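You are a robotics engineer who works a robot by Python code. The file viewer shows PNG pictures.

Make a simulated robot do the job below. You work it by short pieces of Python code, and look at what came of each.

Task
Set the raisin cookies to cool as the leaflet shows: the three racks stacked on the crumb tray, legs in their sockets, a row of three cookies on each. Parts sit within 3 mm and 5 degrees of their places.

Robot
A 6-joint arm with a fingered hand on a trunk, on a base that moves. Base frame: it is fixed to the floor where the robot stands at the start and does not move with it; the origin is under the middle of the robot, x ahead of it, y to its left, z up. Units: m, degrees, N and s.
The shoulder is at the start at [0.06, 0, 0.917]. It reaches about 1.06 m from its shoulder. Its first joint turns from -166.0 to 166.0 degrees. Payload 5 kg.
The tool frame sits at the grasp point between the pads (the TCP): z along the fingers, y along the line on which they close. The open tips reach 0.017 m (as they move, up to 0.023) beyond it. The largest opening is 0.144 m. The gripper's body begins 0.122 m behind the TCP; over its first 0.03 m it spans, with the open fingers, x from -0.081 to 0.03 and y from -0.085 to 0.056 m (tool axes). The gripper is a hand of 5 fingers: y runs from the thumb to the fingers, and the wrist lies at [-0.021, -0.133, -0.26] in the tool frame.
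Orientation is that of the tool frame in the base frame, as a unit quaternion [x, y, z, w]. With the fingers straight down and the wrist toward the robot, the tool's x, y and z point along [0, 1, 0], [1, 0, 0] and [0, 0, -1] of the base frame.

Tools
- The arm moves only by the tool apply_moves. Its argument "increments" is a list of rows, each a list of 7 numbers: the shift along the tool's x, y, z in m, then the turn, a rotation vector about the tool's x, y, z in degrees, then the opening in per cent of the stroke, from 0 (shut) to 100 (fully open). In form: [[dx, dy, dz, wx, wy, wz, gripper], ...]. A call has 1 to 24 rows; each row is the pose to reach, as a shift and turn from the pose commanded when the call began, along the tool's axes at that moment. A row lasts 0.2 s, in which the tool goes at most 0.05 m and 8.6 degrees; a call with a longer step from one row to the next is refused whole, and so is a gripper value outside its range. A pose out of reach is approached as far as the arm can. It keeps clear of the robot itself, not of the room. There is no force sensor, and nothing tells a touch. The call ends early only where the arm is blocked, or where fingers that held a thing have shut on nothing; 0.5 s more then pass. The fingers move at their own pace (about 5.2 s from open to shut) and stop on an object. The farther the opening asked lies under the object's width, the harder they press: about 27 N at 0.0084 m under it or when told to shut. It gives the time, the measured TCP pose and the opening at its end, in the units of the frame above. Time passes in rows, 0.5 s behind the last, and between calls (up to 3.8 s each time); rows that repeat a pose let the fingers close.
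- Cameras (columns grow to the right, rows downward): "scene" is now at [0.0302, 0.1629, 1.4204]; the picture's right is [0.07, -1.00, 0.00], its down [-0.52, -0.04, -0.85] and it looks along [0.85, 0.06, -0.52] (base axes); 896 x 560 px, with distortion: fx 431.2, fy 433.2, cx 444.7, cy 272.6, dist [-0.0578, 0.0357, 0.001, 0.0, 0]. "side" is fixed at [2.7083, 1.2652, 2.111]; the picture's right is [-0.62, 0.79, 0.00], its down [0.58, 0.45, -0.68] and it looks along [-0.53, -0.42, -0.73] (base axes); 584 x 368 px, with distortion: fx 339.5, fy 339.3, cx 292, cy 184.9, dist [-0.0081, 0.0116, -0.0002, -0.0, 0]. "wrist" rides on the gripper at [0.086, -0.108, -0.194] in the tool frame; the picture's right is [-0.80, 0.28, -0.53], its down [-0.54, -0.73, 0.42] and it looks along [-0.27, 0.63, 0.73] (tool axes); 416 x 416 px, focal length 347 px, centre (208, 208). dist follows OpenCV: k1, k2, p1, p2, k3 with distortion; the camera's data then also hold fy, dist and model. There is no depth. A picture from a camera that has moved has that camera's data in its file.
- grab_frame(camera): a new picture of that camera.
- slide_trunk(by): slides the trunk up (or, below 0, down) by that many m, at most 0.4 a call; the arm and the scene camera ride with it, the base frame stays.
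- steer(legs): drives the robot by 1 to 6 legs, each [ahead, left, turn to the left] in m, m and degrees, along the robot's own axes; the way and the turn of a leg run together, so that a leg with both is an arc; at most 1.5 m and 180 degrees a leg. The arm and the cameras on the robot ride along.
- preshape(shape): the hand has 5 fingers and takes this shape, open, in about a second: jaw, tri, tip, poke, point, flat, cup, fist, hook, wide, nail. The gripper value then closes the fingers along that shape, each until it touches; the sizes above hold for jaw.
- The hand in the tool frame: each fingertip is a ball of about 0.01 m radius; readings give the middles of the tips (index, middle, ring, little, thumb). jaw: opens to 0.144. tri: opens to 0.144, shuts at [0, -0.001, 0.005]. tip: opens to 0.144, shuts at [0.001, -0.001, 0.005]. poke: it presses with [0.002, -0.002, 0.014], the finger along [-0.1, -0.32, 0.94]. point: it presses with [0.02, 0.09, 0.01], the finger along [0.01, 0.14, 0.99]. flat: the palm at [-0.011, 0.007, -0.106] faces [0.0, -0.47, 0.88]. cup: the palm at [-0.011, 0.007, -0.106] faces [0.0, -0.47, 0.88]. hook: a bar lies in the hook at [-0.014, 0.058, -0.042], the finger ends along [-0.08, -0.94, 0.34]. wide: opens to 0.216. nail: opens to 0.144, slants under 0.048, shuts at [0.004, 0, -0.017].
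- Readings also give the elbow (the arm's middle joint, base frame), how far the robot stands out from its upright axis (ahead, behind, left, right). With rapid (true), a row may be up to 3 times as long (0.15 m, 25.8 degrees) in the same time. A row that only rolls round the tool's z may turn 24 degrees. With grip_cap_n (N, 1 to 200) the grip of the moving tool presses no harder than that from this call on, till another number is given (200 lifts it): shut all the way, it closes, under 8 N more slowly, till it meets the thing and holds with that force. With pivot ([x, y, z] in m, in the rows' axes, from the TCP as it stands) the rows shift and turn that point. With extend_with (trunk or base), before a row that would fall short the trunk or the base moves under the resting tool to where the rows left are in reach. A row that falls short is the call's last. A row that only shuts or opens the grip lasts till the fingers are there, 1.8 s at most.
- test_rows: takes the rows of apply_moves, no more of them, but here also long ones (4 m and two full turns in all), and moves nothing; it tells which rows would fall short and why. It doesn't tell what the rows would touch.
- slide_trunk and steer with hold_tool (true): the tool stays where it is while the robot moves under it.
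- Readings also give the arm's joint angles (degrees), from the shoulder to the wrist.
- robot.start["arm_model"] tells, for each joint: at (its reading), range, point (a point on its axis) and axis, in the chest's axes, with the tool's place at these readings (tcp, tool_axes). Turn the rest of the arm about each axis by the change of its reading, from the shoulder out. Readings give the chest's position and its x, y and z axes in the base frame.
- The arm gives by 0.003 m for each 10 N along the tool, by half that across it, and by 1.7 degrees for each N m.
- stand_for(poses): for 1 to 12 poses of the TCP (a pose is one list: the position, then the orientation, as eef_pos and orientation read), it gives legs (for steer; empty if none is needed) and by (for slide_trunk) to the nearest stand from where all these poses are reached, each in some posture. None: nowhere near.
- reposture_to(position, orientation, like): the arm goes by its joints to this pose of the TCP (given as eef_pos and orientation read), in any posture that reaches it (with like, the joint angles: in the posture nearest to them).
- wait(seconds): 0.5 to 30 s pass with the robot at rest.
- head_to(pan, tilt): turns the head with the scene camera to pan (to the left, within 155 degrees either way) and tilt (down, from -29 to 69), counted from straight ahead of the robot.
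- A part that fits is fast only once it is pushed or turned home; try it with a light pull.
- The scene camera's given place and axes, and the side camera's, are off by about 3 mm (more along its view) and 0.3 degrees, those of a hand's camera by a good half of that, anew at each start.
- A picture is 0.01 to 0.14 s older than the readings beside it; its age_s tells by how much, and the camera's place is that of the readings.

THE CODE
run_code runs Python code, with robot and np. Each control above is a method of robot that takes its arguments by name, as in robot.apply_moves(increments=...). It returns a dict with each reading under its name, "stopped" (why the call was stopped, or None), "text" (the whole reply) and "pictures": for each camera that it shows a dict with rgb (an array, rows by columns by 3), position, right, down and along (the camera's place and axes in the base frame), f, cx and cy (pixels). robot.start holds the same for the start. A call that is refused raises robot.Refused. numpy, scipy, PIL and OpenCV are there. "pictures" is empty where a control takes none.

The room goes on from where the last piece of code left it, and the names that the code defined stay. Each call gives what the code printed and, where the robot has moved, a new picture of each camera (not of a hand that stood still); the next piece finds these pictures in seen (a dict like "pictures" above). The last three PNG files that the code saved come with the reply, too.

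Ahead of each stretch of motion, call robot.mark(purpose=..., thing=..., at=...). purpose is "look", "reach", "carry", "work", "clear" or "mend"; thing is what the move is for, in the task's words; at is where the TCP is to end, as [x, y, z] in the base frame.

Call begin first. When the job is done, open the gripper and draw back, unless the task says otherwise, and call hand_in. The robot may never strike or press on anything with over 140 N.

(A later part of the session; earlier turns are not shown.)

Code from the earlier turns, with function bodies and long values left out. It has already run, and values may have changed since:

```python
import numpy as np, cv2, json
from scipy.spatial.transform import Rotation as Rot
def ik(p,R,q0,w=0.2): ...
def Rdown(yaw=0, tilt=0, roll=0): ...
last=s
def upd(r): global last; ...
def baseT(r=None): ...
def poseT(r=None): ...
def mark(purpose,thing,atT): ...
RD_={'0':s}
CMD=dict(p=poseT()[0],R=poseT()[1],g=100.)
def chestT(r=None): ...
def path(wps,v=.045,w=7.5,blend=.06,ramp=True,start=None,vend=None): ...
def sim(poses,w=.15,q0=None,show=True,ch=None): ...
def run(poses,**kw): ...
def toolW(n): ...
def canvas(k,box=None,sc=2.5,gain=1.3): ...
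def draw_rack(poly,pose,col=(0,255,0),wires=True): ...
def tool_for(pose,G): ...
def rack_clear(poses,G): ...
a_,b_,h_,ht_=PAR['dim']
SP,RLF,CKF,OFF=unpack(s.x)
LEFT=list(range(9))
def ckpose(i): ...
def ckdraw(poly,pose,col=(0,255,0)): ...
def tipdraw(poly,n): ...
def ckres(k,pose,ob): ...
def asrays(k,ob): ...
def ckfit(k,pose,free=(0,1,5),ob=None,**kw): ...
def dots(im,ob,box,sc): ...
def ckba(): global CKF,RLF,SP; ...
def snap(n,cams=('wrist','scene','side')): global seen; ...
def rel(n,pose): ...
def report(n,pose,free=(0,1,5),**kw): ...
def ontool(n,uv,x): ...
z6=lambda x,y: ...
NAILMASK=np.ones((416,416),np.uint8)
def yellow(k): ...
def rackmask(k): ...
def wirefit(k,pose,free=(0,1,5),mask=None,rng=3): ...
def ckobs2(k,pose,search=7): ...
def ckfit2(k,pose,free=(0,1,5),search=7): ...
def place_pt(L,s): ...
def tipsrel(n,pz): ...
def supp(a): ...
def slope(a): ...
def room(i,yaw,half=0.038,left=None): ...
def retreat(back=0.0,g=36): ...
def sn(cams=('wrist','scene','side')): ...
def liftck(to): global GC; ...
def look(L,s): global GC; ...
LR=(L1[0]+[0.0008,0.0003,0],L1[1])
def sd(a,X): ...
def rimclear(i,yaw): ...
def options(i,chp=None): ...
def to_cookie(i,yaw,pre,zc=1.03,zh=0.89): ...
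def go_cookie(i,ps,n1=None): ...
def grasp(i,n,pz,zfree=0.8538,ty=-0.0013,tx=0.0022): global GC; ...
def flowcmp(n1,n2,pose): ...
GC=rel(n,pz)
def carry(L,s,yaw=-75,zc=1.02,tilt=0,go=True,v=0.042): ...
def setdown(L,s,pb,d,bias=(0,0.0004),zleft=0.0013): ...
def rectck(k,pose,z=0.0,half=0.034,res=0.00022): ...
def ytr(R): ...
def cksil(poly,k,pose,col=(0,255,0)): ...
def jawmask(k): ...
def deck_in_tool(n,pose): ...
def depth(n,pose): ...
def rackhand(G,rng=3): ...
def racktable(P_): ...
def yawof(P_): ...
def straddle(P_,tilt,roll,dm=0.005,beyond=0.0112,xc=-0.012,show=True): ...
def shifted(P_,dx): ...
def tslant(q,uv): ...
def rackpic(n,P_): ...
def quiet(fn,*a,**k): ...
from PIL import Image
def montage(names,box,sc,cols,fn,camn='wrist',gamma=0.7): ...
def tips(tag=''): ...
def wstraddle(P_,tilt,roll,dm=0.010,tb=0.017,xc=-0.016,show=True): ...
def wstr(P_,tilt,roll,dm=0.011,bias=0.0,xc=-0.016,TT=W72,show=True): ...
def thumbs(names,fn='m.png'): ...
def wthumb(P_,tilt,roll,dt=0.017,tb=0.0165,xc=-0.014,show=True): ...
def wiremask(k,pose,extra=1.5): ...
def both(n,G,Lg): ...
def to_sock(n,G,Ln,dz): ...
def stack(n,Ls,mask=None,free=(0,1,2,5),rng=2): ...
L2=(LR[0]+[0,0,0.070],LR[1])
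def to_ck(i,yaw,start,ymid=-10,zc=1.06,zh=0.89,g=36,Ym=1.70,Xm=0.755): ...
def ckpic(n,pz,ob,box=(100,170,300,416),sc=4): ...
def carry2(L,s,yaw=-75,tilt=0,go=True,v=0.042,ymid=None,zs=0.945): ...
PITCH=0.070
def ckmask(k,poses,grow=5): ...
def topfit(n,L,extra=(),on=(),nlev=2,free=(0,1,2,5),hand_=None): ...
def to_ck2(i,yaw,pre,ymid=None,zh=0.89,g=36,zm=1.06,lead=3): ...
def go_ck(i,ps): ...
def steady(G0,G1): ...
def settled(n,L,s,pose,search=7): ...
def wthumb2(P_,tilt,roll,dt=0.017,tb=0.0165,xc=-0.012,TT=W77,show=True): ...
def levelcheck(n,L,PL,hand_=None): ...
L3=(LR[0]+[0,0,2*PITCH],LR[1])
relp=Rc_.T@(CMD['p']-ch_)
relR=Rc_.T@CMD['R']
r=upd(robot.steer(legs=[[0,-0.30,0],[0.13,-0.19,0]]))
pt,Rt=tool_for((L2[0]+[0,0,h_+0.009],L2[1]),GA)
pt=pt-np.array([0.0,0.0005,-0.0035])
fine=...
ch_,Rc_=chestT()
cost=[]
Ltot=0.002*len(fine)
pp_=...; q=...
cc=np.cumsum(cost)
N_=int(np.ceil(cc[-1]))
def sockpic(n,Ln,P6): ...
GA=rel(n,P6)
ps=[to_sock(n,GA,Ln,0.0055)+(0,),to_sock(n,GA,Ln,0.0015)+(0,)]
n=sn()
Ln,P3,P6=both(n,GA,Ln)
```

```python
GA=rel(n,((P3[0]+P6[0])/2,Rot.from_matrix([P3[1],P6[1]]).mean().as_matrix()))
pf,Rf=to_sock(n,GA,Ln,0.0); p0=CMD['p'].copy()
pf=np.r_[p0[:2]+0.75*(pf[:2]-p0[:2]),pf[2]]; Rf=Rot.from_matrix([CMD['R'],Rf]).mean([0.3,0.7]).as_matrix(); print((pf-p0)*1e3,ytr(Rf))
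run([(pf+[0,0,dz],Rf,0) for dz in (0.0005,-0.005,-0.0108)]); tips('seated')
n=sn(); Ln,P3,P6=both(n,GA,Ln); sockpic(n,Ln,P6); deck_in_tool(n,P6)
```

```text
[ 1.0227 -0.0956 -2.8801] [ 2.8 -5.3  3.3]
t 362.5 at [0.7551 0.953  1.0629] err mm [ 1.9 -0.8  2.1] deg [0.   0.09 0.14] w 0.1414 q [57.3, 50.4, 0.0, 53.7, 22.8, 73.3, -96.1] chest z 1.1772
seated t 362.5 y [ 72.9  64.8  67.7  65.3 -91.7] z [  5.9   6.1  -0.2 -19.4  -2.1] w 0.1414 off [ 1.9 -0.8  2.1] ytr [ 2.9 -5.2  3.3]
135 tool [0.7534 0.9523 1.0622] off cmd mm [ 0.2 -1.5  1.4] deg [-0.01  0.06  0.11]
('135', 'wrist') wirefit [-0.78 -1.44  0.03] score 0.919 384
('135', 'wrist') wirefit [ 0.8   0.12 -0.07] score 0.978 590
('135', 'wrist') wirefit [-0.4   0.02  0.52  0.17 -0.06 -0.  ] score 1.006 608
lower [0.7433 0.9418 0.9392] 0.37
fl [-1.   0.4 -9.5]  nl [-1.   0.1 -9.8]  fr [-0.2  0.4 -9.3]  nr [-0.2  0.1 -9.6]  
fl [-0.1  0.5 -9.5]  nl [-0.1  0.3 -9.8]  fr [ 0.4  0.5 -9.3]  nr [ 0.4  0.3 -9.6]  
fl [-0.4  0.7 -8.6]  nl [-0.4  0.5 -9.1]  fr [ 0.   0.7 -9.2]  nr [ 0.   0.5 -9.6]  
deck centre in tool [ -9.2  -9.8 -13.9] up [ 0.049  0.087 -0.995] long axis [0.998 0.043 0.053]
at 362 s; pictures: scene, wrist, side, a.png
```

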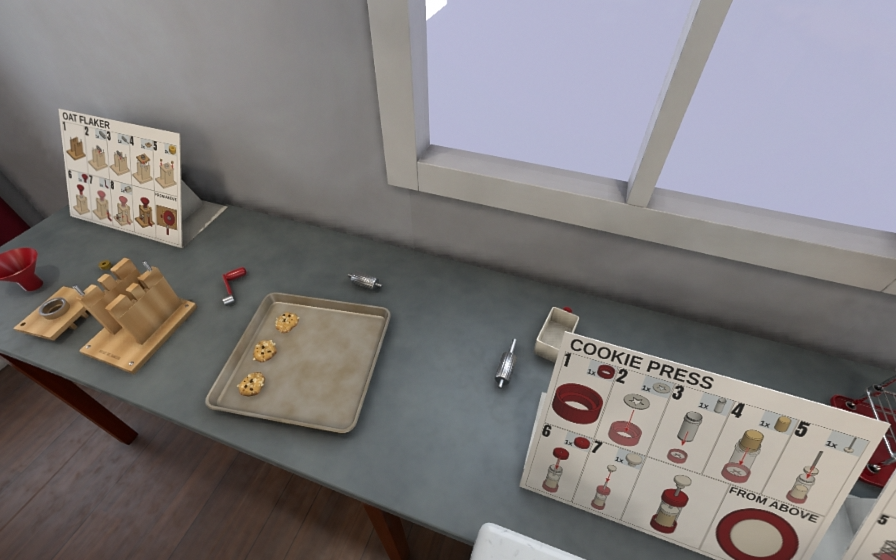

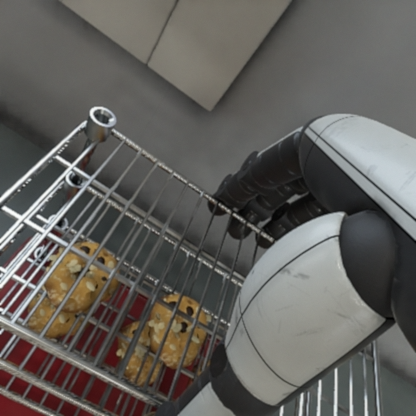

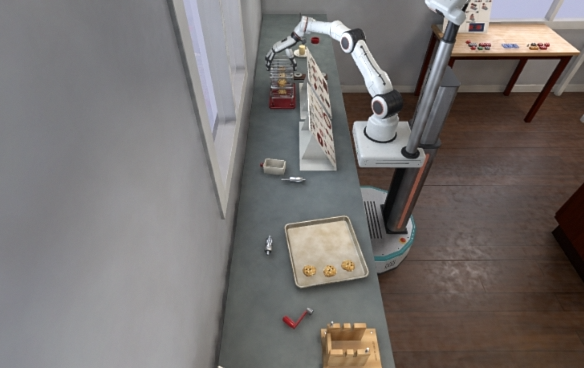

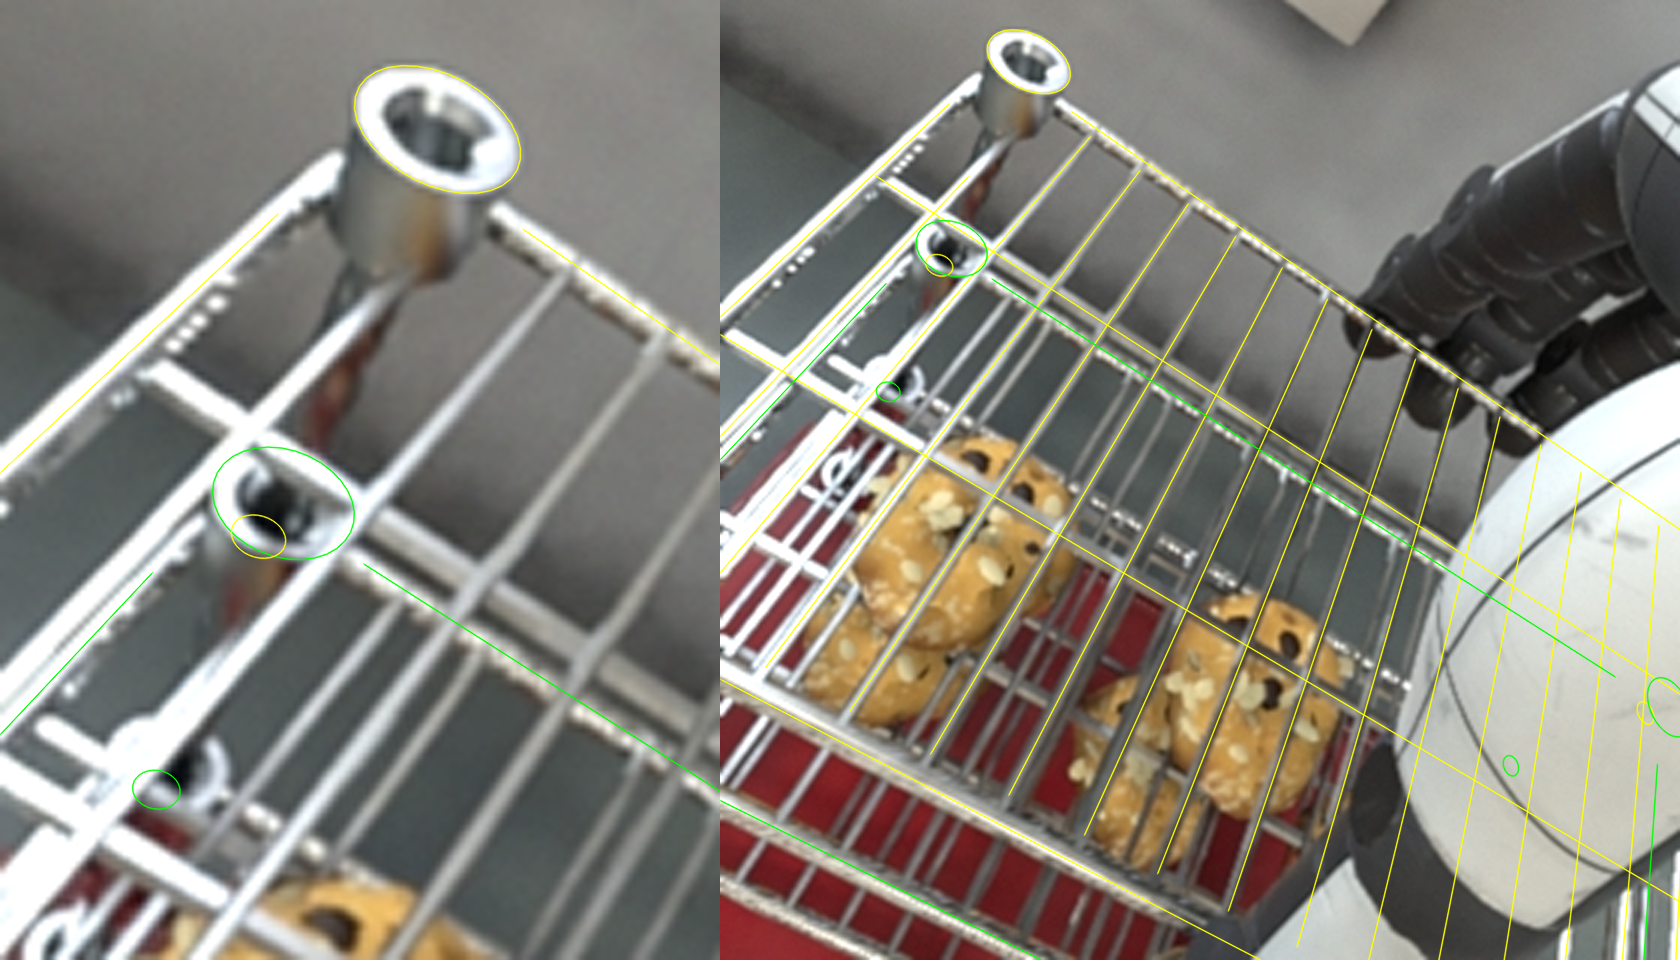

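```python
p0=CMD['p'].copy(); Rq=CMD['R']; pc=np.array([0.752,1.02,1.13])
mark('clear','third rack',pc)
run([(p0,Rq,80)],grip_cap_n=8); tips('open')
n=sn(); o=stack(n,[Ln,(Ln[0]+[0,0,PITCH],Ln[1])]); depth(n,o[1])
p,R=toolW(n); t=(p+np.array(last['fingertips'])@R.T-o[1][0])@o[1][1]; by=np.abs(t[:,0])-0.07
if by[:3].min()>0.02 and by[4]>0.014:
    pre=path([(p0+[-0.003,0,0.03],Rq,80),(pc,Rdown(0,0),80)],v=0.035,blend=0.02); sim(pre,0.2,show=False)
    run(pre,grip_cap_n=27); upd(robot.preshape(shape='nail')); CMD['g']=100
    n=sn(); o=stack(n,o,free=(0,1,2,5))
    ps=to_ck(6,74,(CMD['p'],CMD['R'],100),ymid=25,zc=1.10); sim(ps,0.14)
```

```text
t 364.8 at [0.7538 0.9538 1.0598] err mm [ 0.7 -0.1 -1. ] deg [0.04 0.19 0.18] w 0.1736 q [57.3, 50.5, 0.0, 53.9, 22.8, 73.3, -96.2] chest z 1.1771
open t 364.8 y [ 96.1  96.9  96.4  94.  -97.7] z [ -4.6  -4.   -8.5 -36.6  -6. ] w 0.1736 off [ 0.7 -0.1 -1. ] ytr [ 3.  -5.1  3.4]
136 tool [0.7538 0.9534 1.0597] off cmd mm [ 0.7 -0.4 -1.1] deg [0.1  0.16 0.16]
('136', 'wrist') wirefit [ 0.36 -0.02  0.01  0.13] score 1.020 555
('136', 'wrist') wirefit [ 0.26 -0.02 -0.05  0.  ] score 0.914 400
[0.7444 0.9428 1.0088] fl [-0.4  1.1 -9.3]  nl [-0.4  0.9 -9.3]  fr [-0.1  1.1 -9.3]  nr [-0.1  0.9 -9.3]  
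  tips beyond rim line [34.2 36.3 36.5 32.8 18.3] below deck [  1.1   3.   -0.3 -26.9  17.4]
rows 5 min clear (0.042, 'towerleaf', 111, 3) max joint step 5.9 ik err 0.0 end q [ 52.  35.   0.  68.  16.  67. -84.]
t 366.4 at [0.7523 1.0205 1.1293] err mm [ 0.3  0.5 -0.7] deg [ 0.08  0.22 -0.13] w 0.1733 q [51.5, 35.1, 0.0, 67.6, 15.5, 67.3, -83.5] chest z 1.1771
137 tool [0.7522 1.0195 1.1294] off cmd mm [ 0.2 -0.5 -0.6] deg [ 0.13  0.22 -0.14]
('137', 'wrist') wirefit [0.03 0.   0.05 0.03] score 1.072 359
('137', 'wrist') wirefit [ 0.11 -0.04 -0.25  0.01] score 0.629 242
[0.7431 0.9434 1.0096] fl [ 0.6  1.2 -8.5]  nl [ 0.6  1.5 -8.5]  fr [-0.2  1.2 -8.5]  nr [-0.2  1.5 -8.5]  
0 [0.752 1.044 1.129] [ 50.  32.   0.  73.  17.  65. -84.] 0.0 (0.072, 'towerleaf', 111)
1 [0.752 1.088 1.127] [ 48.  27.   0.  81.  19.  61. -84.] 0.0 (0.073, 'towerleaf', 111)
2 [0.752 1.132 1.125] [ 45.  22.   0.  88.  21.  58. -84.] 0.0 (0.073, 'towerleaf', 111)
3 [0.753 1.176 1.123] [ 42.  18.   0.  94.  22.  55. -83.] 0.0 (0.074, 'towerleaf', 111)
4 [0.753 1.22  1.121] [ 38.  14.   0.  99.  23.  53. -82.] 0.0 (0.065, 'pressleaf', 112)
5 [0.753 1.264 1.119] [ 35.  11.   0. 104.  24.  50. -80.] 0.0 (0.064, 'pressleaf', 112)
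6 [0.753 1.308 1.117] [ 30.   8.   0. 108.  24.  48. -77.] 0.0 (0.064, 'pressleaf', 112)
7 [0.753 1.351 1.115] [ 26.   5.   0. 112.  24.  45. -74.] 0.0 (0.065, 'pressleaf', 112)
8 [0.754 1.395 1.113] [ 21.   3.   0. 114.  24.  42. -70.] 0.0 (0.065, 'pressleaf', 112)
9 [0.754 1.439 1.112] [ 16.   1.   0. 116.  23.  40. -65.] 0.0 (0.066, 'pressleaf', 112)
10 [0.754 1.483 1.11 ] [ 11.   0.   0. 118.  21.  38. -60.] 0.0 (0.066, 'pressleaf', 112)
11 [0.754 1.527 1.108] [  5.   0.   0. 119.  19.  35. -53.] 0.0 (0.066, 'wall', 152)
12 [0.754 1.571 1.106] [ -1.   0.   0. 119.  16.  33. -47.] 0.0 (0.065, 'wall', 152)
13 [0.755 1.615 1.104] [ -6.   1.   0. 118.  13.  31. -40.] 0.0 (0.064, 'wall', 152)
14 [0.754 1.659 1.101] [-11.   2.   0. 117.   9.  30. -33.] 0.0 (0.063, 'wall', 152)
15 [0.751 1.702 1.097] [-16.   4.   0. 116.   6.  29. -28.] 0.0 (0.066, 'wall', 152)
16 [0.743 1.744 1.089] [-21.   6.   0. 115.   5.  28. -25.] 0.0 (0.072, 'wall', 152)
17 [0.733 1.785 1.079] [-25.   8.   0. 114.   5.  26. -24.] 0.0 (0.082, 'wall', 152)
18 [0.722 1.826 1.069] [-29.  10.   0. 112.   5.  25. -23.] 0.0 (0.092, 'wall', 152)
19 [0.711 1.868 1.059] [-33.  13.   0. 110.   5.  24. -23.] 0.0 (0.103, 'wall', 152)
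20 [0.7   1.909 1.048] [-37.  17.   0. 107.   6.  24. -23.] 0.0 (0.115, 'wall', 152)
21 [0.689 1.951 1.038] [-40.  20.   0. 104.   6.  24. -24.] 0.0 (0.127, 'wall', 152)
22 [0.678 1.992 1.028] [-44.  24.   0. 100.   7.  24. -25.] 0.0 (0.139, 'wall', 152)
23 [0.667 2.033 1.018] [-47.  28.   0.  95.   8.  25. -27.] 0.0 (0.152, 'wall', 152)
24 [0.657 2.075 1.008] [-49.  33.   0.  89.   8.  26. -28.] 0.0 (0.165, 'wall', 152)
25 [0.646 2.116 0.997] [-52.  38.   0.  83.   8.  28. -30.] 0.0 (0.179, 'wall', 152)
26 [0.635 2.157 0.987] [-54.  43.   0.  75.   8.  31. -33.] 0.0 (0.193, 'wall', 152)
27 [0.625 2.191 0.969] [-56.  49.   0.  68.   9.  33. -35.] 0.0 (0.206, 'wall', 152)
28 [0.616 2.216 0.941] [-57.  54.   0.  63.  10.  34. -38.] 0.0 (0.218, 'wall', 152)
29 [0.61  2.227 0.91 ] [-58.  58.   0.  60.  12.  32. -40.] 0.0 (0.225, 'wall', 152)
30 [0.61  2.227 0.89 ] [-58.  60.   0.  60.  14.  31. -41.] 0.0 (0.226, 'wall', 152)
rows 31 min clear (0.063, 'wall', 152, 14) max joint step 8.0 ik err 0.0 end q [-58.  60.   0.  60.  14.  31. -41.]
at 369 s; pictures: scene, wrist, side
```

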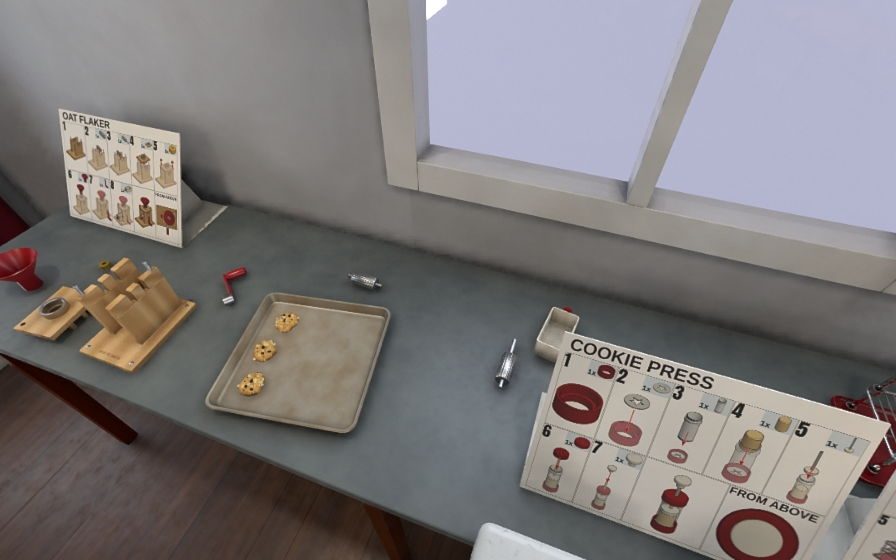

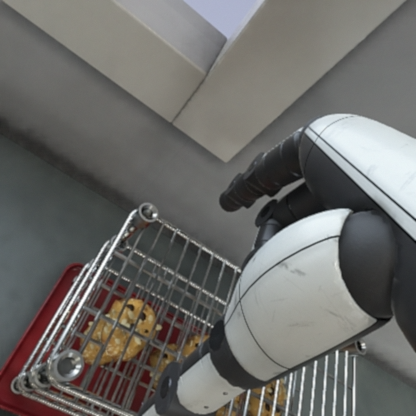

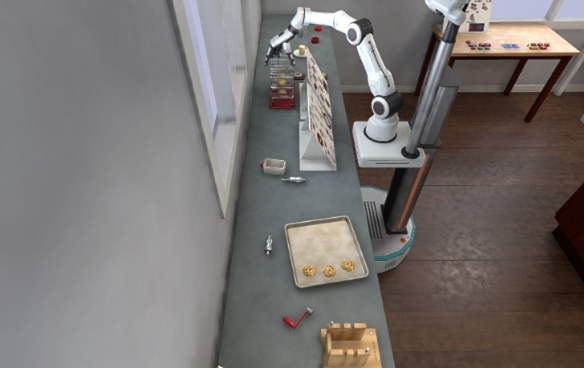

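```python
L3=(np.array([0.7430,0.9433,LR[0][2]+2*PITCH]),LR[1])
ps=[(p,R,max(35,100-65*(j+1)/14)) for j,(p,R,g) in enumerate(ps)]
mark('reach','raisin cookie',np.r_[CKF[6,:2],0.858]); run(ps); n=sn()
pz,ob=ckfit2((n,'wrist'),ckpose(6)); print('vs map',np.round((pz[0]-ckpose(6)[0])*1e3,1),len(ob[0]),len(ob[1])); tipsrel(n,pz); tips()
ckpic(n,pz,ob,box=(100,120,320,416),sc=3)
```

```text
t 376.9 at [0.6095 2.2284 0.8926] err mm [-0.3  1.2  2.6] deg [-0.19  0.25 -0.19] w 0.0505 q [-57.7, 58.9, 0.0, 60.9, 14.1, 31.1, -40.9] chest z 1.1755
138 tool [0.6106 2.2271 0.8911] off cmd mm [ 0.9 -0.   1.1] deg [-0.22  0.33 -0.23]
('138', 'wrist') cookie [0.611  2.2276 0.8632] up [0. 0. 1.] n 3 37 rms 1.44 in tool [-0.3  1.  27.9]
vs map [1.2 0.4 0. ] 3 37
  tip beyond outline 8.7 z 41.3 az 55
  tip beyond outline 13.2 z 44.6 az -129
  tips [0.0014, 0.0352, -0.014] [0.0007, -0.0353, -0.0161]
 t 376.9 y [ 35.2  -5.8 -11.1 -11.6 -35.3] z [-14.  -66.4 -78.9 -88.  -16.1] w 0.0505 off [-0.3  1.2  2.6] ytr [73.8  1.   0.2]
at 377 s; pictures: scene, wrist, side, a.png
```

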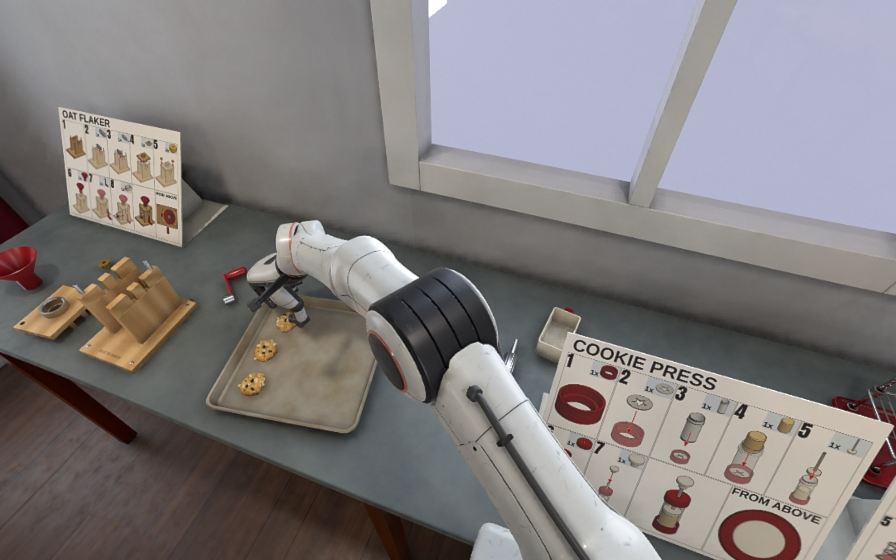

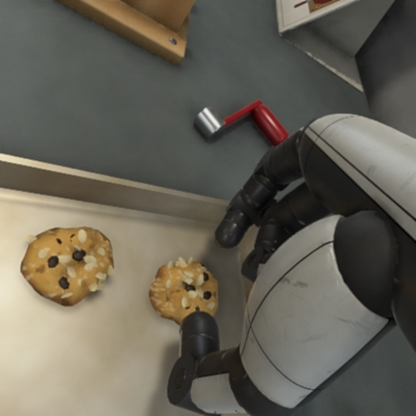

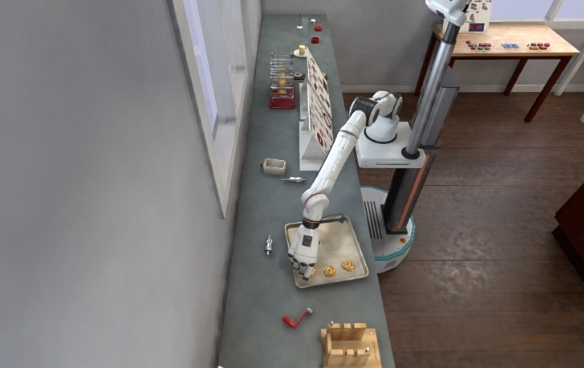

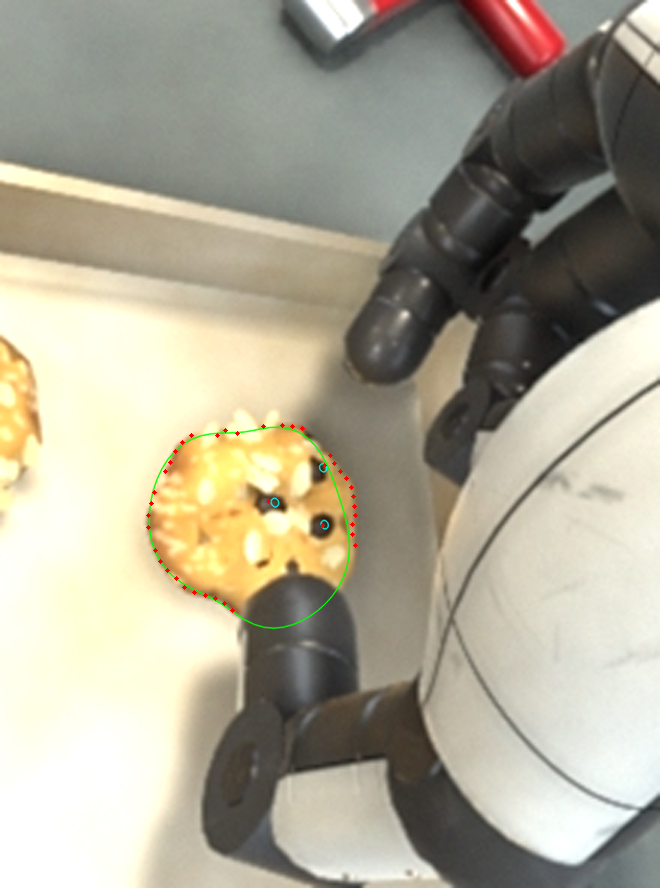

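```python
n,pz=grasp(6,n,pz,zfree=0.8545,tx=0.0012,ty=-0.0008); tips()
im,poly=canvas((n,'wrist'),(120,170,300,416),3,1.8); ckdraw(poly,pz); Image.fromarray(im).save('b.png')
s=-0.079; G0=GC
if 0.036<last['grip_width']<0.047 and np.linalg.norm(GC[0][:2]-[0.0025,-0.001])<0.0045 and GC[0][2]<-0.003:
    n,pz=liftck(place_pt(L3,s)); tips(); print(steady(G0,GC)); ps=carry2(L3,s,go=False)
```

```text
shift [1.6654 0.7859] zoff 1.8558970958678644
t 379.3 at [0.6123 2.2307 0.8569] err mm [0.9 2.8 3.7] deg [ 0.42  0.21 -0.28] w 0.0433 q [-57.5, 62.6, 0.0, 59.5, 17.7, 28.1, -43.1] chest z 1.1755
139 tool [0.6123 2.2309 0.8574] off cmd mm [0.8 3.  4.2] deg [ 0.47  0.1  -0.31]
('139', 'wrist') cookie [0.6096 2.2316 0.8632] up [0. 0. 1.] n 2 33 rms 1.26 in tool [ 2.8 -0.2 -5.8]
  tip beyond outline 5.4 z 11.6 az 51
  tip beyond outline 10.0 z 12.5 az -125
  tips [0.0016, 0.0318, -0.0176] [0.0021, -0.0327, -0.0181]
 t 379.3 y [ 31.8  -6.4  -9.3 -10.5 -32.7] z [-17.6 -76.2 -87.3 -94.9 -18.1] w 0.0433 off [0.9 2.8 3.7] ytr [73.7  0.4  0.3]
t 380.7 at [0.6117 2.227  0.8717] err mm [ 0.3 -0.9  1. ] deg [-0.01  0.43 -0.19] w 0.042 q [-57.5, 60.9, 0.0, 60.4, 16.0, 29.5, -42.1] chest z 1.1754
140 tool [0.612  2.2279 0.8717] off cmd mm [ 0.5 -0.1  1. ] deg [-0.08  0.28 -0.22]
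('140', 'wrist') cookie [0.6084 2.2283 0.8775] up [-0.104  0.078  0.991] n 3 32 rms 1.38 in tool [ 3.5 -0.6 -5.8]
  tip beyond outline 5.6 z 11.0 az 48
  tip beyond outline 8.5 z 10.6 az -124
  tips [0.0024, 0.0322, -0.016] [0.0028, -0.0313, -0.0175]
moved in hand [ 0.8 -0.5  0. ] [ 2.2 -7.  -1.2]
 t 380.7 y [ 32.2  -3.7  -6.5  -9.1 -31.3] z [-16.  -80.9 -91.3 -97.8 -17.5] w 0.042 off [ 0.3 -0.9  1. ] ytr [73.8  0.8  0.4]
False
0 [0.611 2.228 0.893] [-58.  59.   0.  60.  14.  31. -41.] 0.0 (0.228, 'wall', 152)
1 [0.614 2.218 0.927] [-57.  55.   0.  63.  12.  33. -39.] 0.0 (0.224, 'wall', 152)
2 [0.62  2.196 0.952] [-56.  50.   0.  69.  11.  32. -37.] 0.0 (0.216, 'wall', 152)
3 [0.63  2.162 0.967] [-54.  44.   0.  76.  11.  29. -34.] 0.0 (0.204, 'wall', 152)
4 [0.64  2.124 0.98 ] [-52.  39.   0.  83.  10.  26. -30.] 0.0 (0.191, 'wall', 152)
5 [0.651 2.086 0.993] [-50.  34.   0.  89.   8.  24. -27.] 0.0 (0.178, 'wall', 152)
6 [0.661 2.049 1.006] [-48.  29.   0.  95.   6.  23. -23.] 0.0 (0.166, 'wall', 152)
7 [0.672 2.011 1.018] [-45.  25.   0.  99.   4.  22. -19.] 0.0 (0.154, 'wall', 152)
8 [0.682 1.973 1.031] [-43.  21.   0. 103.   2.  22. -16.] 0.0 (0.143, 'wall', 152)
9 [0.693 1.935 1.044] [-40.  18.   0. 106.  -1.  23. -13.] 0.0 (0.132, 'wall', 152)
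10 [0.703 1.897 1.057] [-37.  14.   0. 109.  -3.  23. -10.] 0.0 (0.122, 'wall', 152)
11 [0.714 1.86  1.069] [-33.  11.   0. 111.  -4.  24.  -9.] 0.0 (0.112, 'wall', 152)
12 [0.724 1.822 1.082] [-30.   8.   0. 113.  -6.  26.  -8.] 0.0 (0.103, 'wall', 152)
13 [0.735 1.784 1.095] [-26.   6.   0. 114.  -7.  27.  -7.] 0.0 (0.095, 'wall', 152)
14 [0.743 1.746 1.105] [-23.   4.   0. 115.  -8.  29.  -6.] 0.0 (0.088, 'wall', 152)
15 [0.748 1.706 1.112] [-19.   2.   0. 116.  -9.  29.  -5.] 0.0 (0.084, 'pressleaf', 113)
16 [0.75  1.665 1.115] [-15.  -0.   0. 118. -10.  30.  -3.] 0.0 (0.077, 'pressleaf', 113)
17 [0.75  1.624 1.116] [-11.  -2.   0. 119. -12.  30.  -1.] 0.0 (0.076, 'pressleaf', 113)
18 [0.75  1.583 1.117] [ -7.  -3.   0. 121. -13.  30.   1.] 0.0 (0.076, 'pressleaf', 113)
19 [0.75  1.542 1.118] [ -3.  -4.   0. 121. -14.  30.   2.] 0.0 (0.076, 'pressleaf', 113)
20 [0.75  1.501 1.119] [  2.  -4.   0. 121. -15.  30.   3.] 0.0 (0.077, 'pressleaf', 113)
21 [0.75  1.459 1.12 ] [  6.  -4.   0. 121. -16.  31.   4.] 0.0 (0.078, 'pressleaf', 113)
22 [0.75  1.418 1.121] [ 10.  -3.   0. 120. -17.  31.   6.] 0.0 (0.08, 'pressleaf', 113)
23 [0.75  1.377 1.122] [ 14.  -2.   0. 118. -18.  31.   7.] 0.0 (0.082, 'pressleaf', 113)
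24 [0.75  1.336 1.123] [ 18.  -0.   0. 116. -19.  32.   9.] 0.0 (0.084, 'pressleaf', 112)
25 [0.75  1.294 1.124] [ 22.   2.   0. 114. -21.  33.  11.] 0.0 (0.087, 'pressleaf', 112)
26 [0.75  1.253 1.125] [ 25.   4.   0. 111. -23.  34.  13.] 0.0 (0.09, 'pressleaf', 112)
27 [0.75  1.212 1.126] [ 28.   7.   0. 107. -25.  35.  16.] 0.0 (0.094, 'pressleaf', 112)
28 [0.75  1.171 1.127] [ 31.  11.   0. 103. -27.  37.  18.] 0.0 (0.098, 'pressleaf', 112)
29 [0.75  1.13  1.128] [ 34.  14.   0.  98. -29.  39.  21.] 0.0 (0.11, 'pressleaf', 112)
30 [0.75  1.088 1.129] [ 36.  18.   0.  93. -32.  41.  23.] 0.0 (0.117, 'towerleaf', 112)
31 [0.75  1.047 1.13 ] [ 38.  22.   0.  87. -34.  44.  25.] 0.0 (0.121, 'towerleaf', 112)
32 [0.75  1.006 1.131] [ 40.  27.   0.  80. -36.  48.  26.] 0.0 (0.121, 'towerleaf', 148)
33 [0.749 0.965 1.131] [ 42.  32.   0.  72. -38.  52.  27.] 0.0 (0.114, 'towerleaf', 148)
34 [0.747 0.924 1.127] [ 44.  38.   0.  64. -38.  56.  25.] 0.0 (0.107, 'towerleaf', 148)
35 [0.743 0.889 1.116] [ 46.  43.   0.  56. -37.  57.  23.] 0.0 (0.099, 'towerleaf', 148)
36 [0.739 0.864 1.103] [ 48.  47.   0.  52. -36.  57.  21.] 0.0 (0.094, 'towerleaf', 149)
37 [0.739 0.862 1.085] [ 48.  48.   0.  53. -36.  55.  22.] 0.0 (0.09, 'towerleaf', 156)
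rows 38 min clear (0.076, 'pressleaf', 113, 17) max joint step 8.2 ik err 0.0 end q [ 48.  48.   0.  53. -36.  55.  22.]
at 381 s; pictures: scene, wrist, side, b.png, a.png
```

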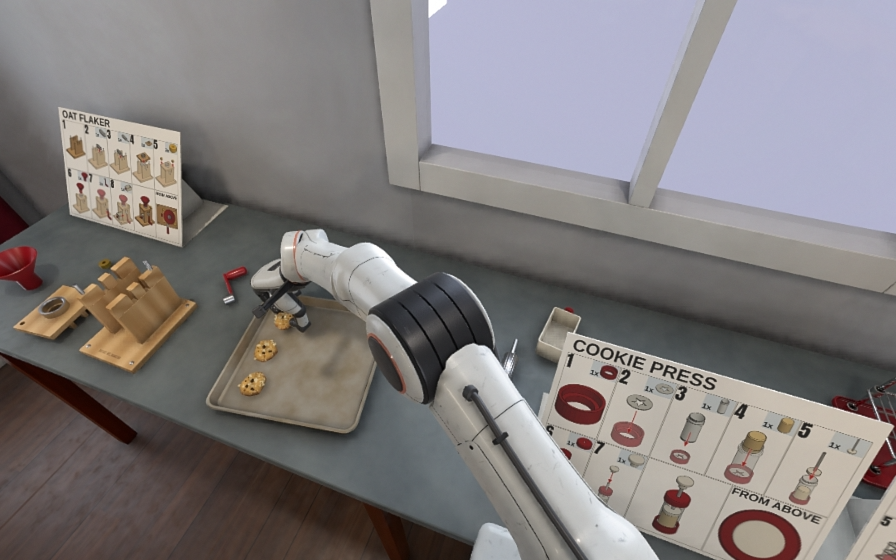

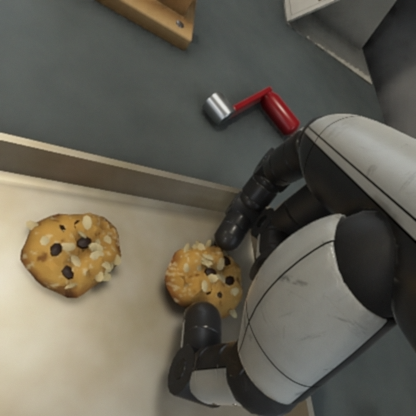

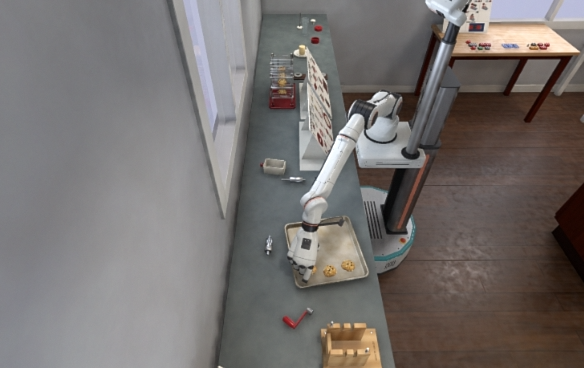

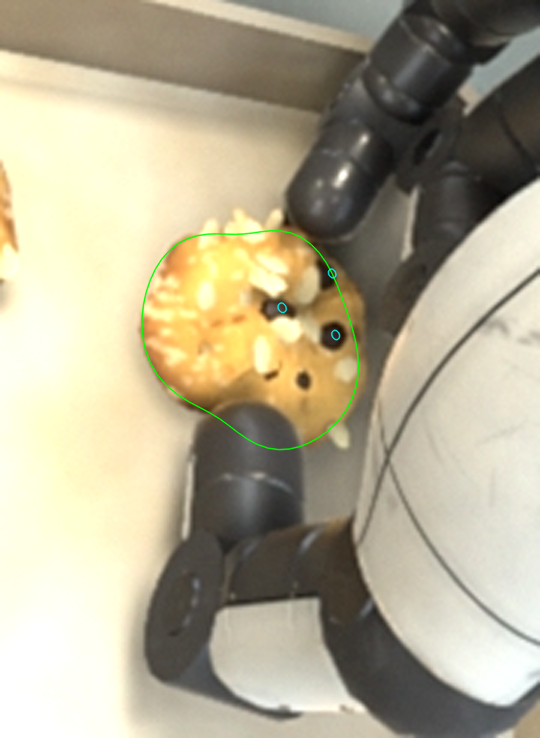

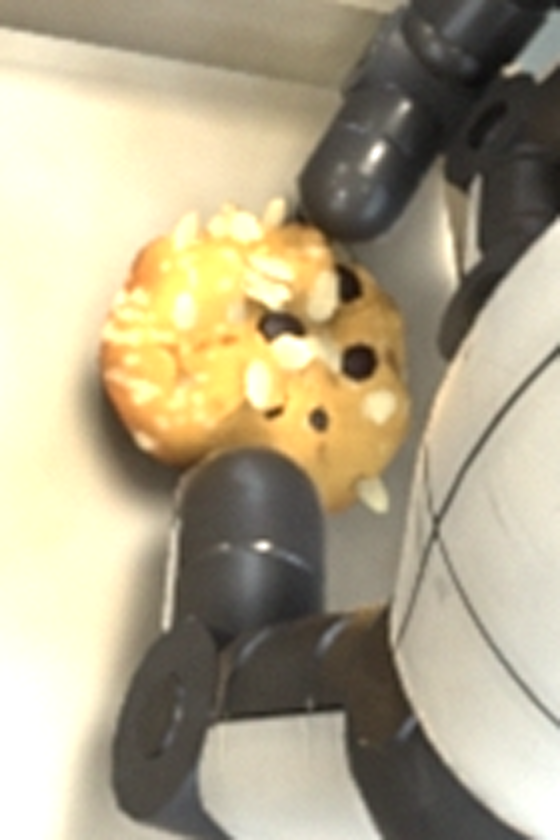

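```python
n2=sn()
for q in ('139','140',n2):
    p,R=toolW(q); pq,ob=ckfit2((q,'wrist'),(p+R@GC[0],R@GC[1]),free=(0,1,3,4,5)); print('   up in tool',np.round(rel(q,pq)[1][:,2],3),RD_[q]['t'])
ims=[canvas((q,'wrist'),(155,225,255,330),5,1.5)[0] for q in ('139','140',n2)]
Image.fromarray(np.hstack(ims)).save('a.png')
```

```text
141 tool [0.612  2.2279 0.8717] off cmd mm [ 0.5 -0.1  1. ] deg [-0.08  0.28 -0.22]
('139', 'wrist') cookie [0.6099 2.2315 0.8632] up [-0.053  0.003  0.999] n 2 33 rms 1.13 in tool [ 2.4 -0.1 -5.8]
   up in tool [ 0.055 -0.016 -0.998] 379.3
('140', 'wrist') cookie [0.6084 2.2283 0.8775] up [-0.1    0.073  0.992] n 3 32 rms 1.38 in tool [ 3.6 -0.6 -5.8]
   up in tool [ 0.121  0.027 -0.992] 380.7
('141', 'wrist') cookie [0.6084 2.2284 0.8775] up [-0.099  0.074  0.992] n 3 34 rms 1.38 in tool [ 3.6 -0.6 -5.8]
   up in tool [ 0.12   0.029 -0.992] 380.7
at 381 s; pictures: a.png
```

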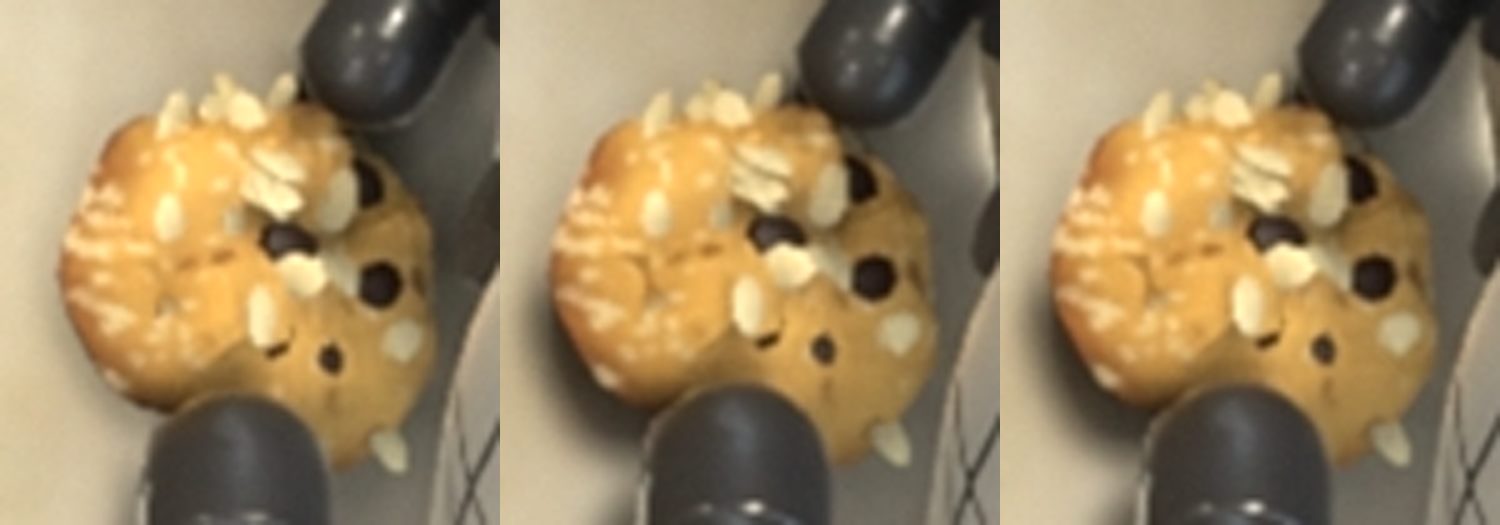

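```python
LEFT.remove(6)
mark('carry','raisin cookie',ps[-1][0]-[0,0,0.012]); run(ps[:14])
n=sn(); p,R=toolW(n); pq,ob=ckfit2((n,'wrist'),(p+R@GC[0],R@GC[1]),free=(0,1,3,4,5)); G1=rel(n,pq); print('up in tool',np.round(G1[1][:,2],3))
def look2(L,s,on=()):
    global GC
    n=sn(); k=(n,'wrist'); p,R=toolW(n)
    pb,ob=ckfit2(k,(p+R@GC[0],R@GC[1]),free=(0,1,3,4,5)); GC=rel(n,pb); print('up in tool',np.round(GC[1][:,2],3))
    m=(NAILMASK>0)&~ckmask(k,[place_pt(L,q) for q in on]+[pb[0]],3); fits=[]
    for fr,mm in [((0,1,5),m),((0,1,2),m),((0,1,5),None),((0,1,2,5),None)]:
        Lq=wirefit(k,L,free=fr,mask=mm,rng=3); fits.append(Lq); print('   ',Lq[0],round(yawof(Lq),2),'cookie - place',np.round((pb[0]-place_pt(Lq,s))*1e3,1))
    ds=np.array([pb[0]-place_pt(Lq,s) for Lq in fits]); d=np.median(ds,0); Lq=fits[int(np.argmin(np.linalg.norm(ds-d,axis=1)))]
    print('d',np.round(d*1e3,1)); tipsrel(n,pb)
    im,poly=canvas(k,(0,80,300,416),3.4,1.6); ckdraw(poly,pb); dots(im,ob,(0,80,300,416),3.4); draw_rack(poly,Lq); Image.fromarray(im).save('a.png')
    return Lq,pb,d
if steady(GC,G1):
    GC=G1; run(ps[14:]); Lb,pb,d=look2(L3,s)
```

```text
t 383.9 at [0.7371 1.7827 1.0958] err mm [ 2.2 -1.4  1. ] deg [ 0.17 -0.06  0.13] w 0.0415 q [-26.0, 6.1, 0.0, 113.4, -5.7, 27.2, -8.2] chest z 1.1766
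142 tool [0.7372 1.7826 1.0955] off cmd mm [ 2.3 -1.6  0.7] deg [ 0.22 -0.02  0.24]
('142', 'wrist') cookie [0.735  1.7856 1.1013] up [-0.001  0.105  0.994] n 3 32 rms 1.50 in tool [ 3.7 -0.6 -5.8]
up in tool [ 0.098  0.047 -0.994]
t 389.9 at [0.7402 0.8613 1.0849] err mm [ 1.3 -1.  -0.2] deg [-0.03  0.25  0.08] w 0.0415 q [47.9, 47.5, 0.0, 53.6, -36.7, 55.1, 22.7] chest z 1.1768
143 tool [0.7406 0.8627 1.0846] off cmd mm [ 1.8  0.4 -0.6] deg [-0.01  0.31  0.07]
('143', 'wrist') cookie [0.7439 0.8647 1.0903] up [ 0.107 -0.018  0.994] n 2 29 rms 1.27 in tool [ 3.6 -1.  -5.8]
up in tool [ 0.093  0.043 -0.995]
('143', 'wrist') wirefit [-0.53 -0.1   0.61] score 0.792 450
    [0.7421 0.9429 1.0092] 1.02 cookie - place [ 0.4  1.3 13.4]
('143', 'wrist') wirefit [-0.44  0.33  0.41] score 0.795 450
    [0.7426 0.9436 1.0096] 0.41 cookie - place [ 0.8  0.5 13. ]
('143', 'wrist') wirefit [-0.37 -0.04  0.57] score 0.882 353
    [0.7422 0.9429 1.0092] 0.98 cookie - place [ 0.3  1.2 13.4]
('143', 'wrist') wirefit [-0.37  0.07  0.25  0.61] score 0.886 353
    [0.7422 0.943  1.0094] 1.02 cookie - place [ 0.3  1.1 13.2]
d [ 0.4  1.2 13.3]
  tip beyond outline 5.3 z 12.3 az 52
  tip beyond outline 8.1 z 10.3 az -122
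  tips [0.0035, 0.0313, -0.0168] [0.0028, -0.0313, -0.0175]
at 390 s; pictures: scene, wrist, side, a.png
```

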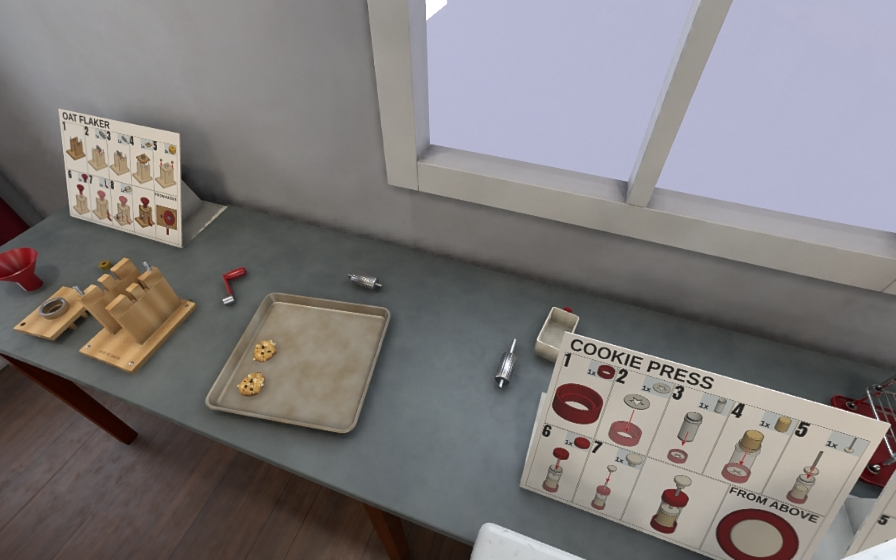

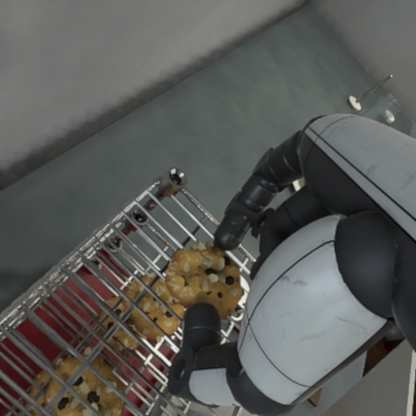

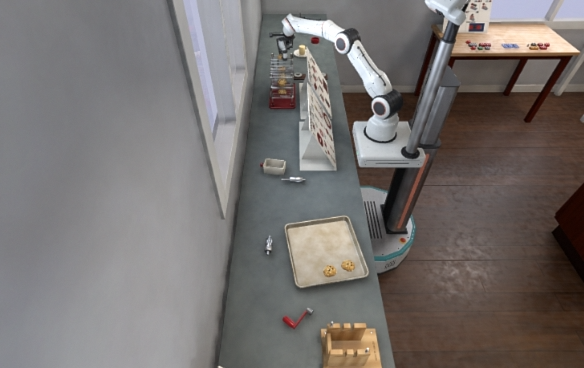

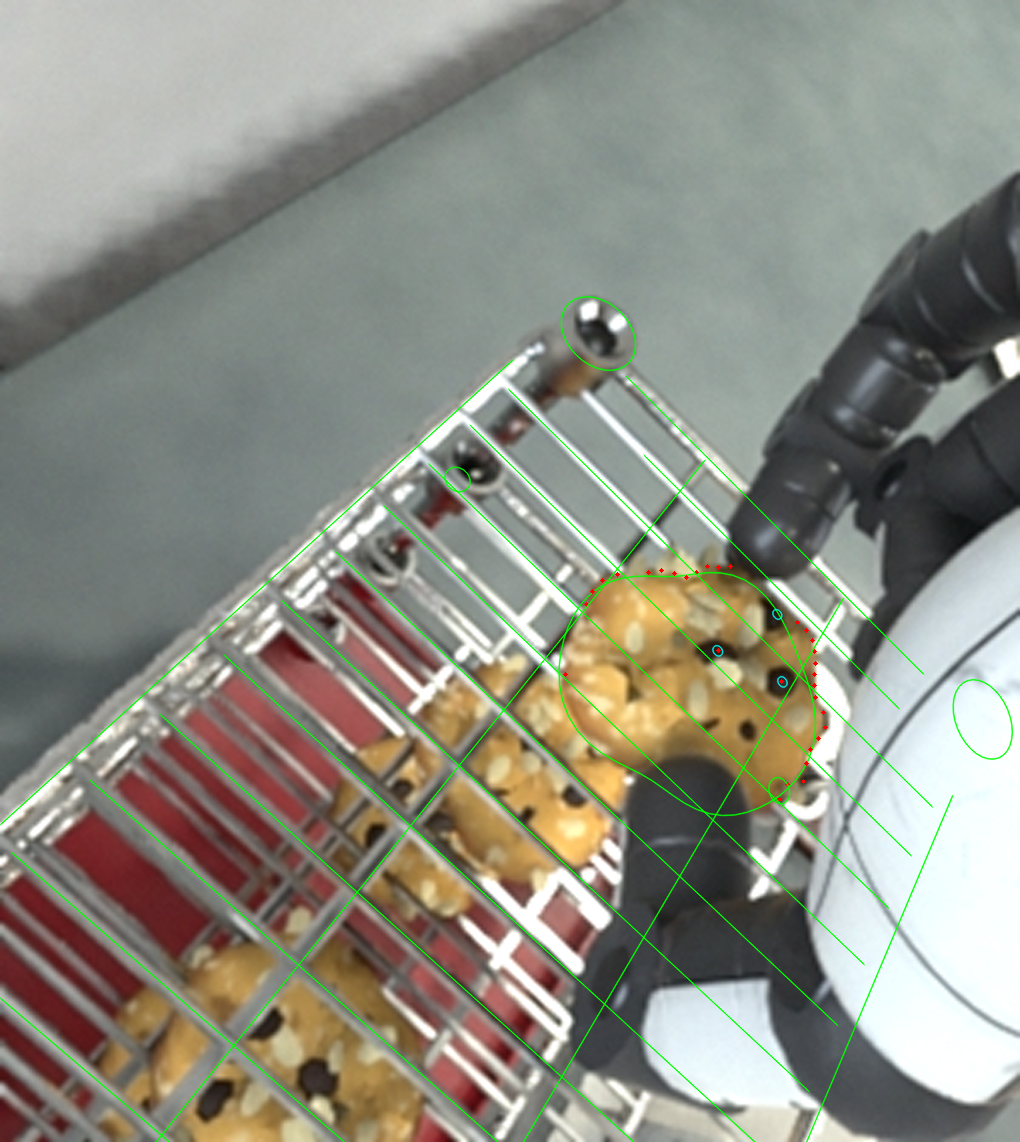

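```python
Lb,pb=setdown(Lb,s,pb,d,bias=(-0.0005,-0.0004),zleft=0.001); tips()
for yaw,ym in [(57,10),(60,15),(55,5)]:
    ps=to_ck2(8,yaw,retreat(0.0,35),ymid=ym,g=35); sim(ps,0.10,show=False)
```

```text
t 390.8 at [0.7384 0.8597 1.0726] err mm [ 0.4 -1.1 -0.3] deg [-0.03  0.25 -0.03] w 0.0415 q [48.1, 47.9, 0.0, 54.5, -36.5, 53.6, 23.5] chest z 1.1768
open to 35.01730103806228
t 392.2 at [0.7393 0.8605 1.0753] err mm [ 1.3 -0.2  2.4] deg [-0.35 -0.09  0.08] w 0.0505 q [48.1, 47.6, 0.0, 54.7, -36.5, 53.3, 23.7] chest z 1.1768
144 tool [0.7393 0.8597 1.076 ] off cmd mm [ 1.4 -1.1  3.1] deg [-0.37 -0.01  0.05]
('144', 'wrist') wirefit [-0.01 -0.79 -0.18] score 0.895 329
('144', 'wrist') wirefit [-0.01  0.    0.01] score 0.873 348
('144', 'wrist') cookie [0.7419 0.8609 1.0769] up [0. 0. 1.] n 2 27 rms 1.21 in tool [ 2.8 -0.5 -1. ]
cookie - place [-1.6 -1.8  0. ] [0.7423 0.9422 1.0092] 0.8
('144', 'wrist') cookie [0.7419 0.8609 1.0769] up [0. 0. 1.] n 2 27 rms 1.21 in tool [ 2.8 -0.5 -1. ]
cookie - place [-1.6 -1.8  0. ] [0.7423 0.9422 1.0092] 0.8
  tip beyond outline 8.2 z 11.9 az 54
  tip beyond outline 13.2 z 16.3 az -125
  tips [0.0019, 0.0341, -0.0127] [0.0027, -0.0361, -0.0175]
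 t 392.2 y [ 34.1  -3.7  -6.5  -9.1 -36.1] z [-12.7 -80.9 -91.3 -97.8 -17.5] w 0.0505 off [ 1.3 -0.2  2.4] ytr [-74.9  -0.4  -0. ]
rows 39 min clear (0.08, 'pressleaf', 113, 19) max joint step 8.4 ik err 0.0 end q [-73.  45.   0.  87. -42.  18.  45.]
rows 39 min clear (0.08, 'pressleaf', 113, 19) max joint step 8.4 ik err 0.0 end q [-73.  45.   0.  87. -36.  16.  37.]
rows 39 min clear (0.08, 'pressleaf', 113, 20) max joint step 8.3 ik err 0.0 end q [-74.  45.   0.  87. -46.  19.  50.]
at 392 s; pictures: scene, wrist, side, a.png
```

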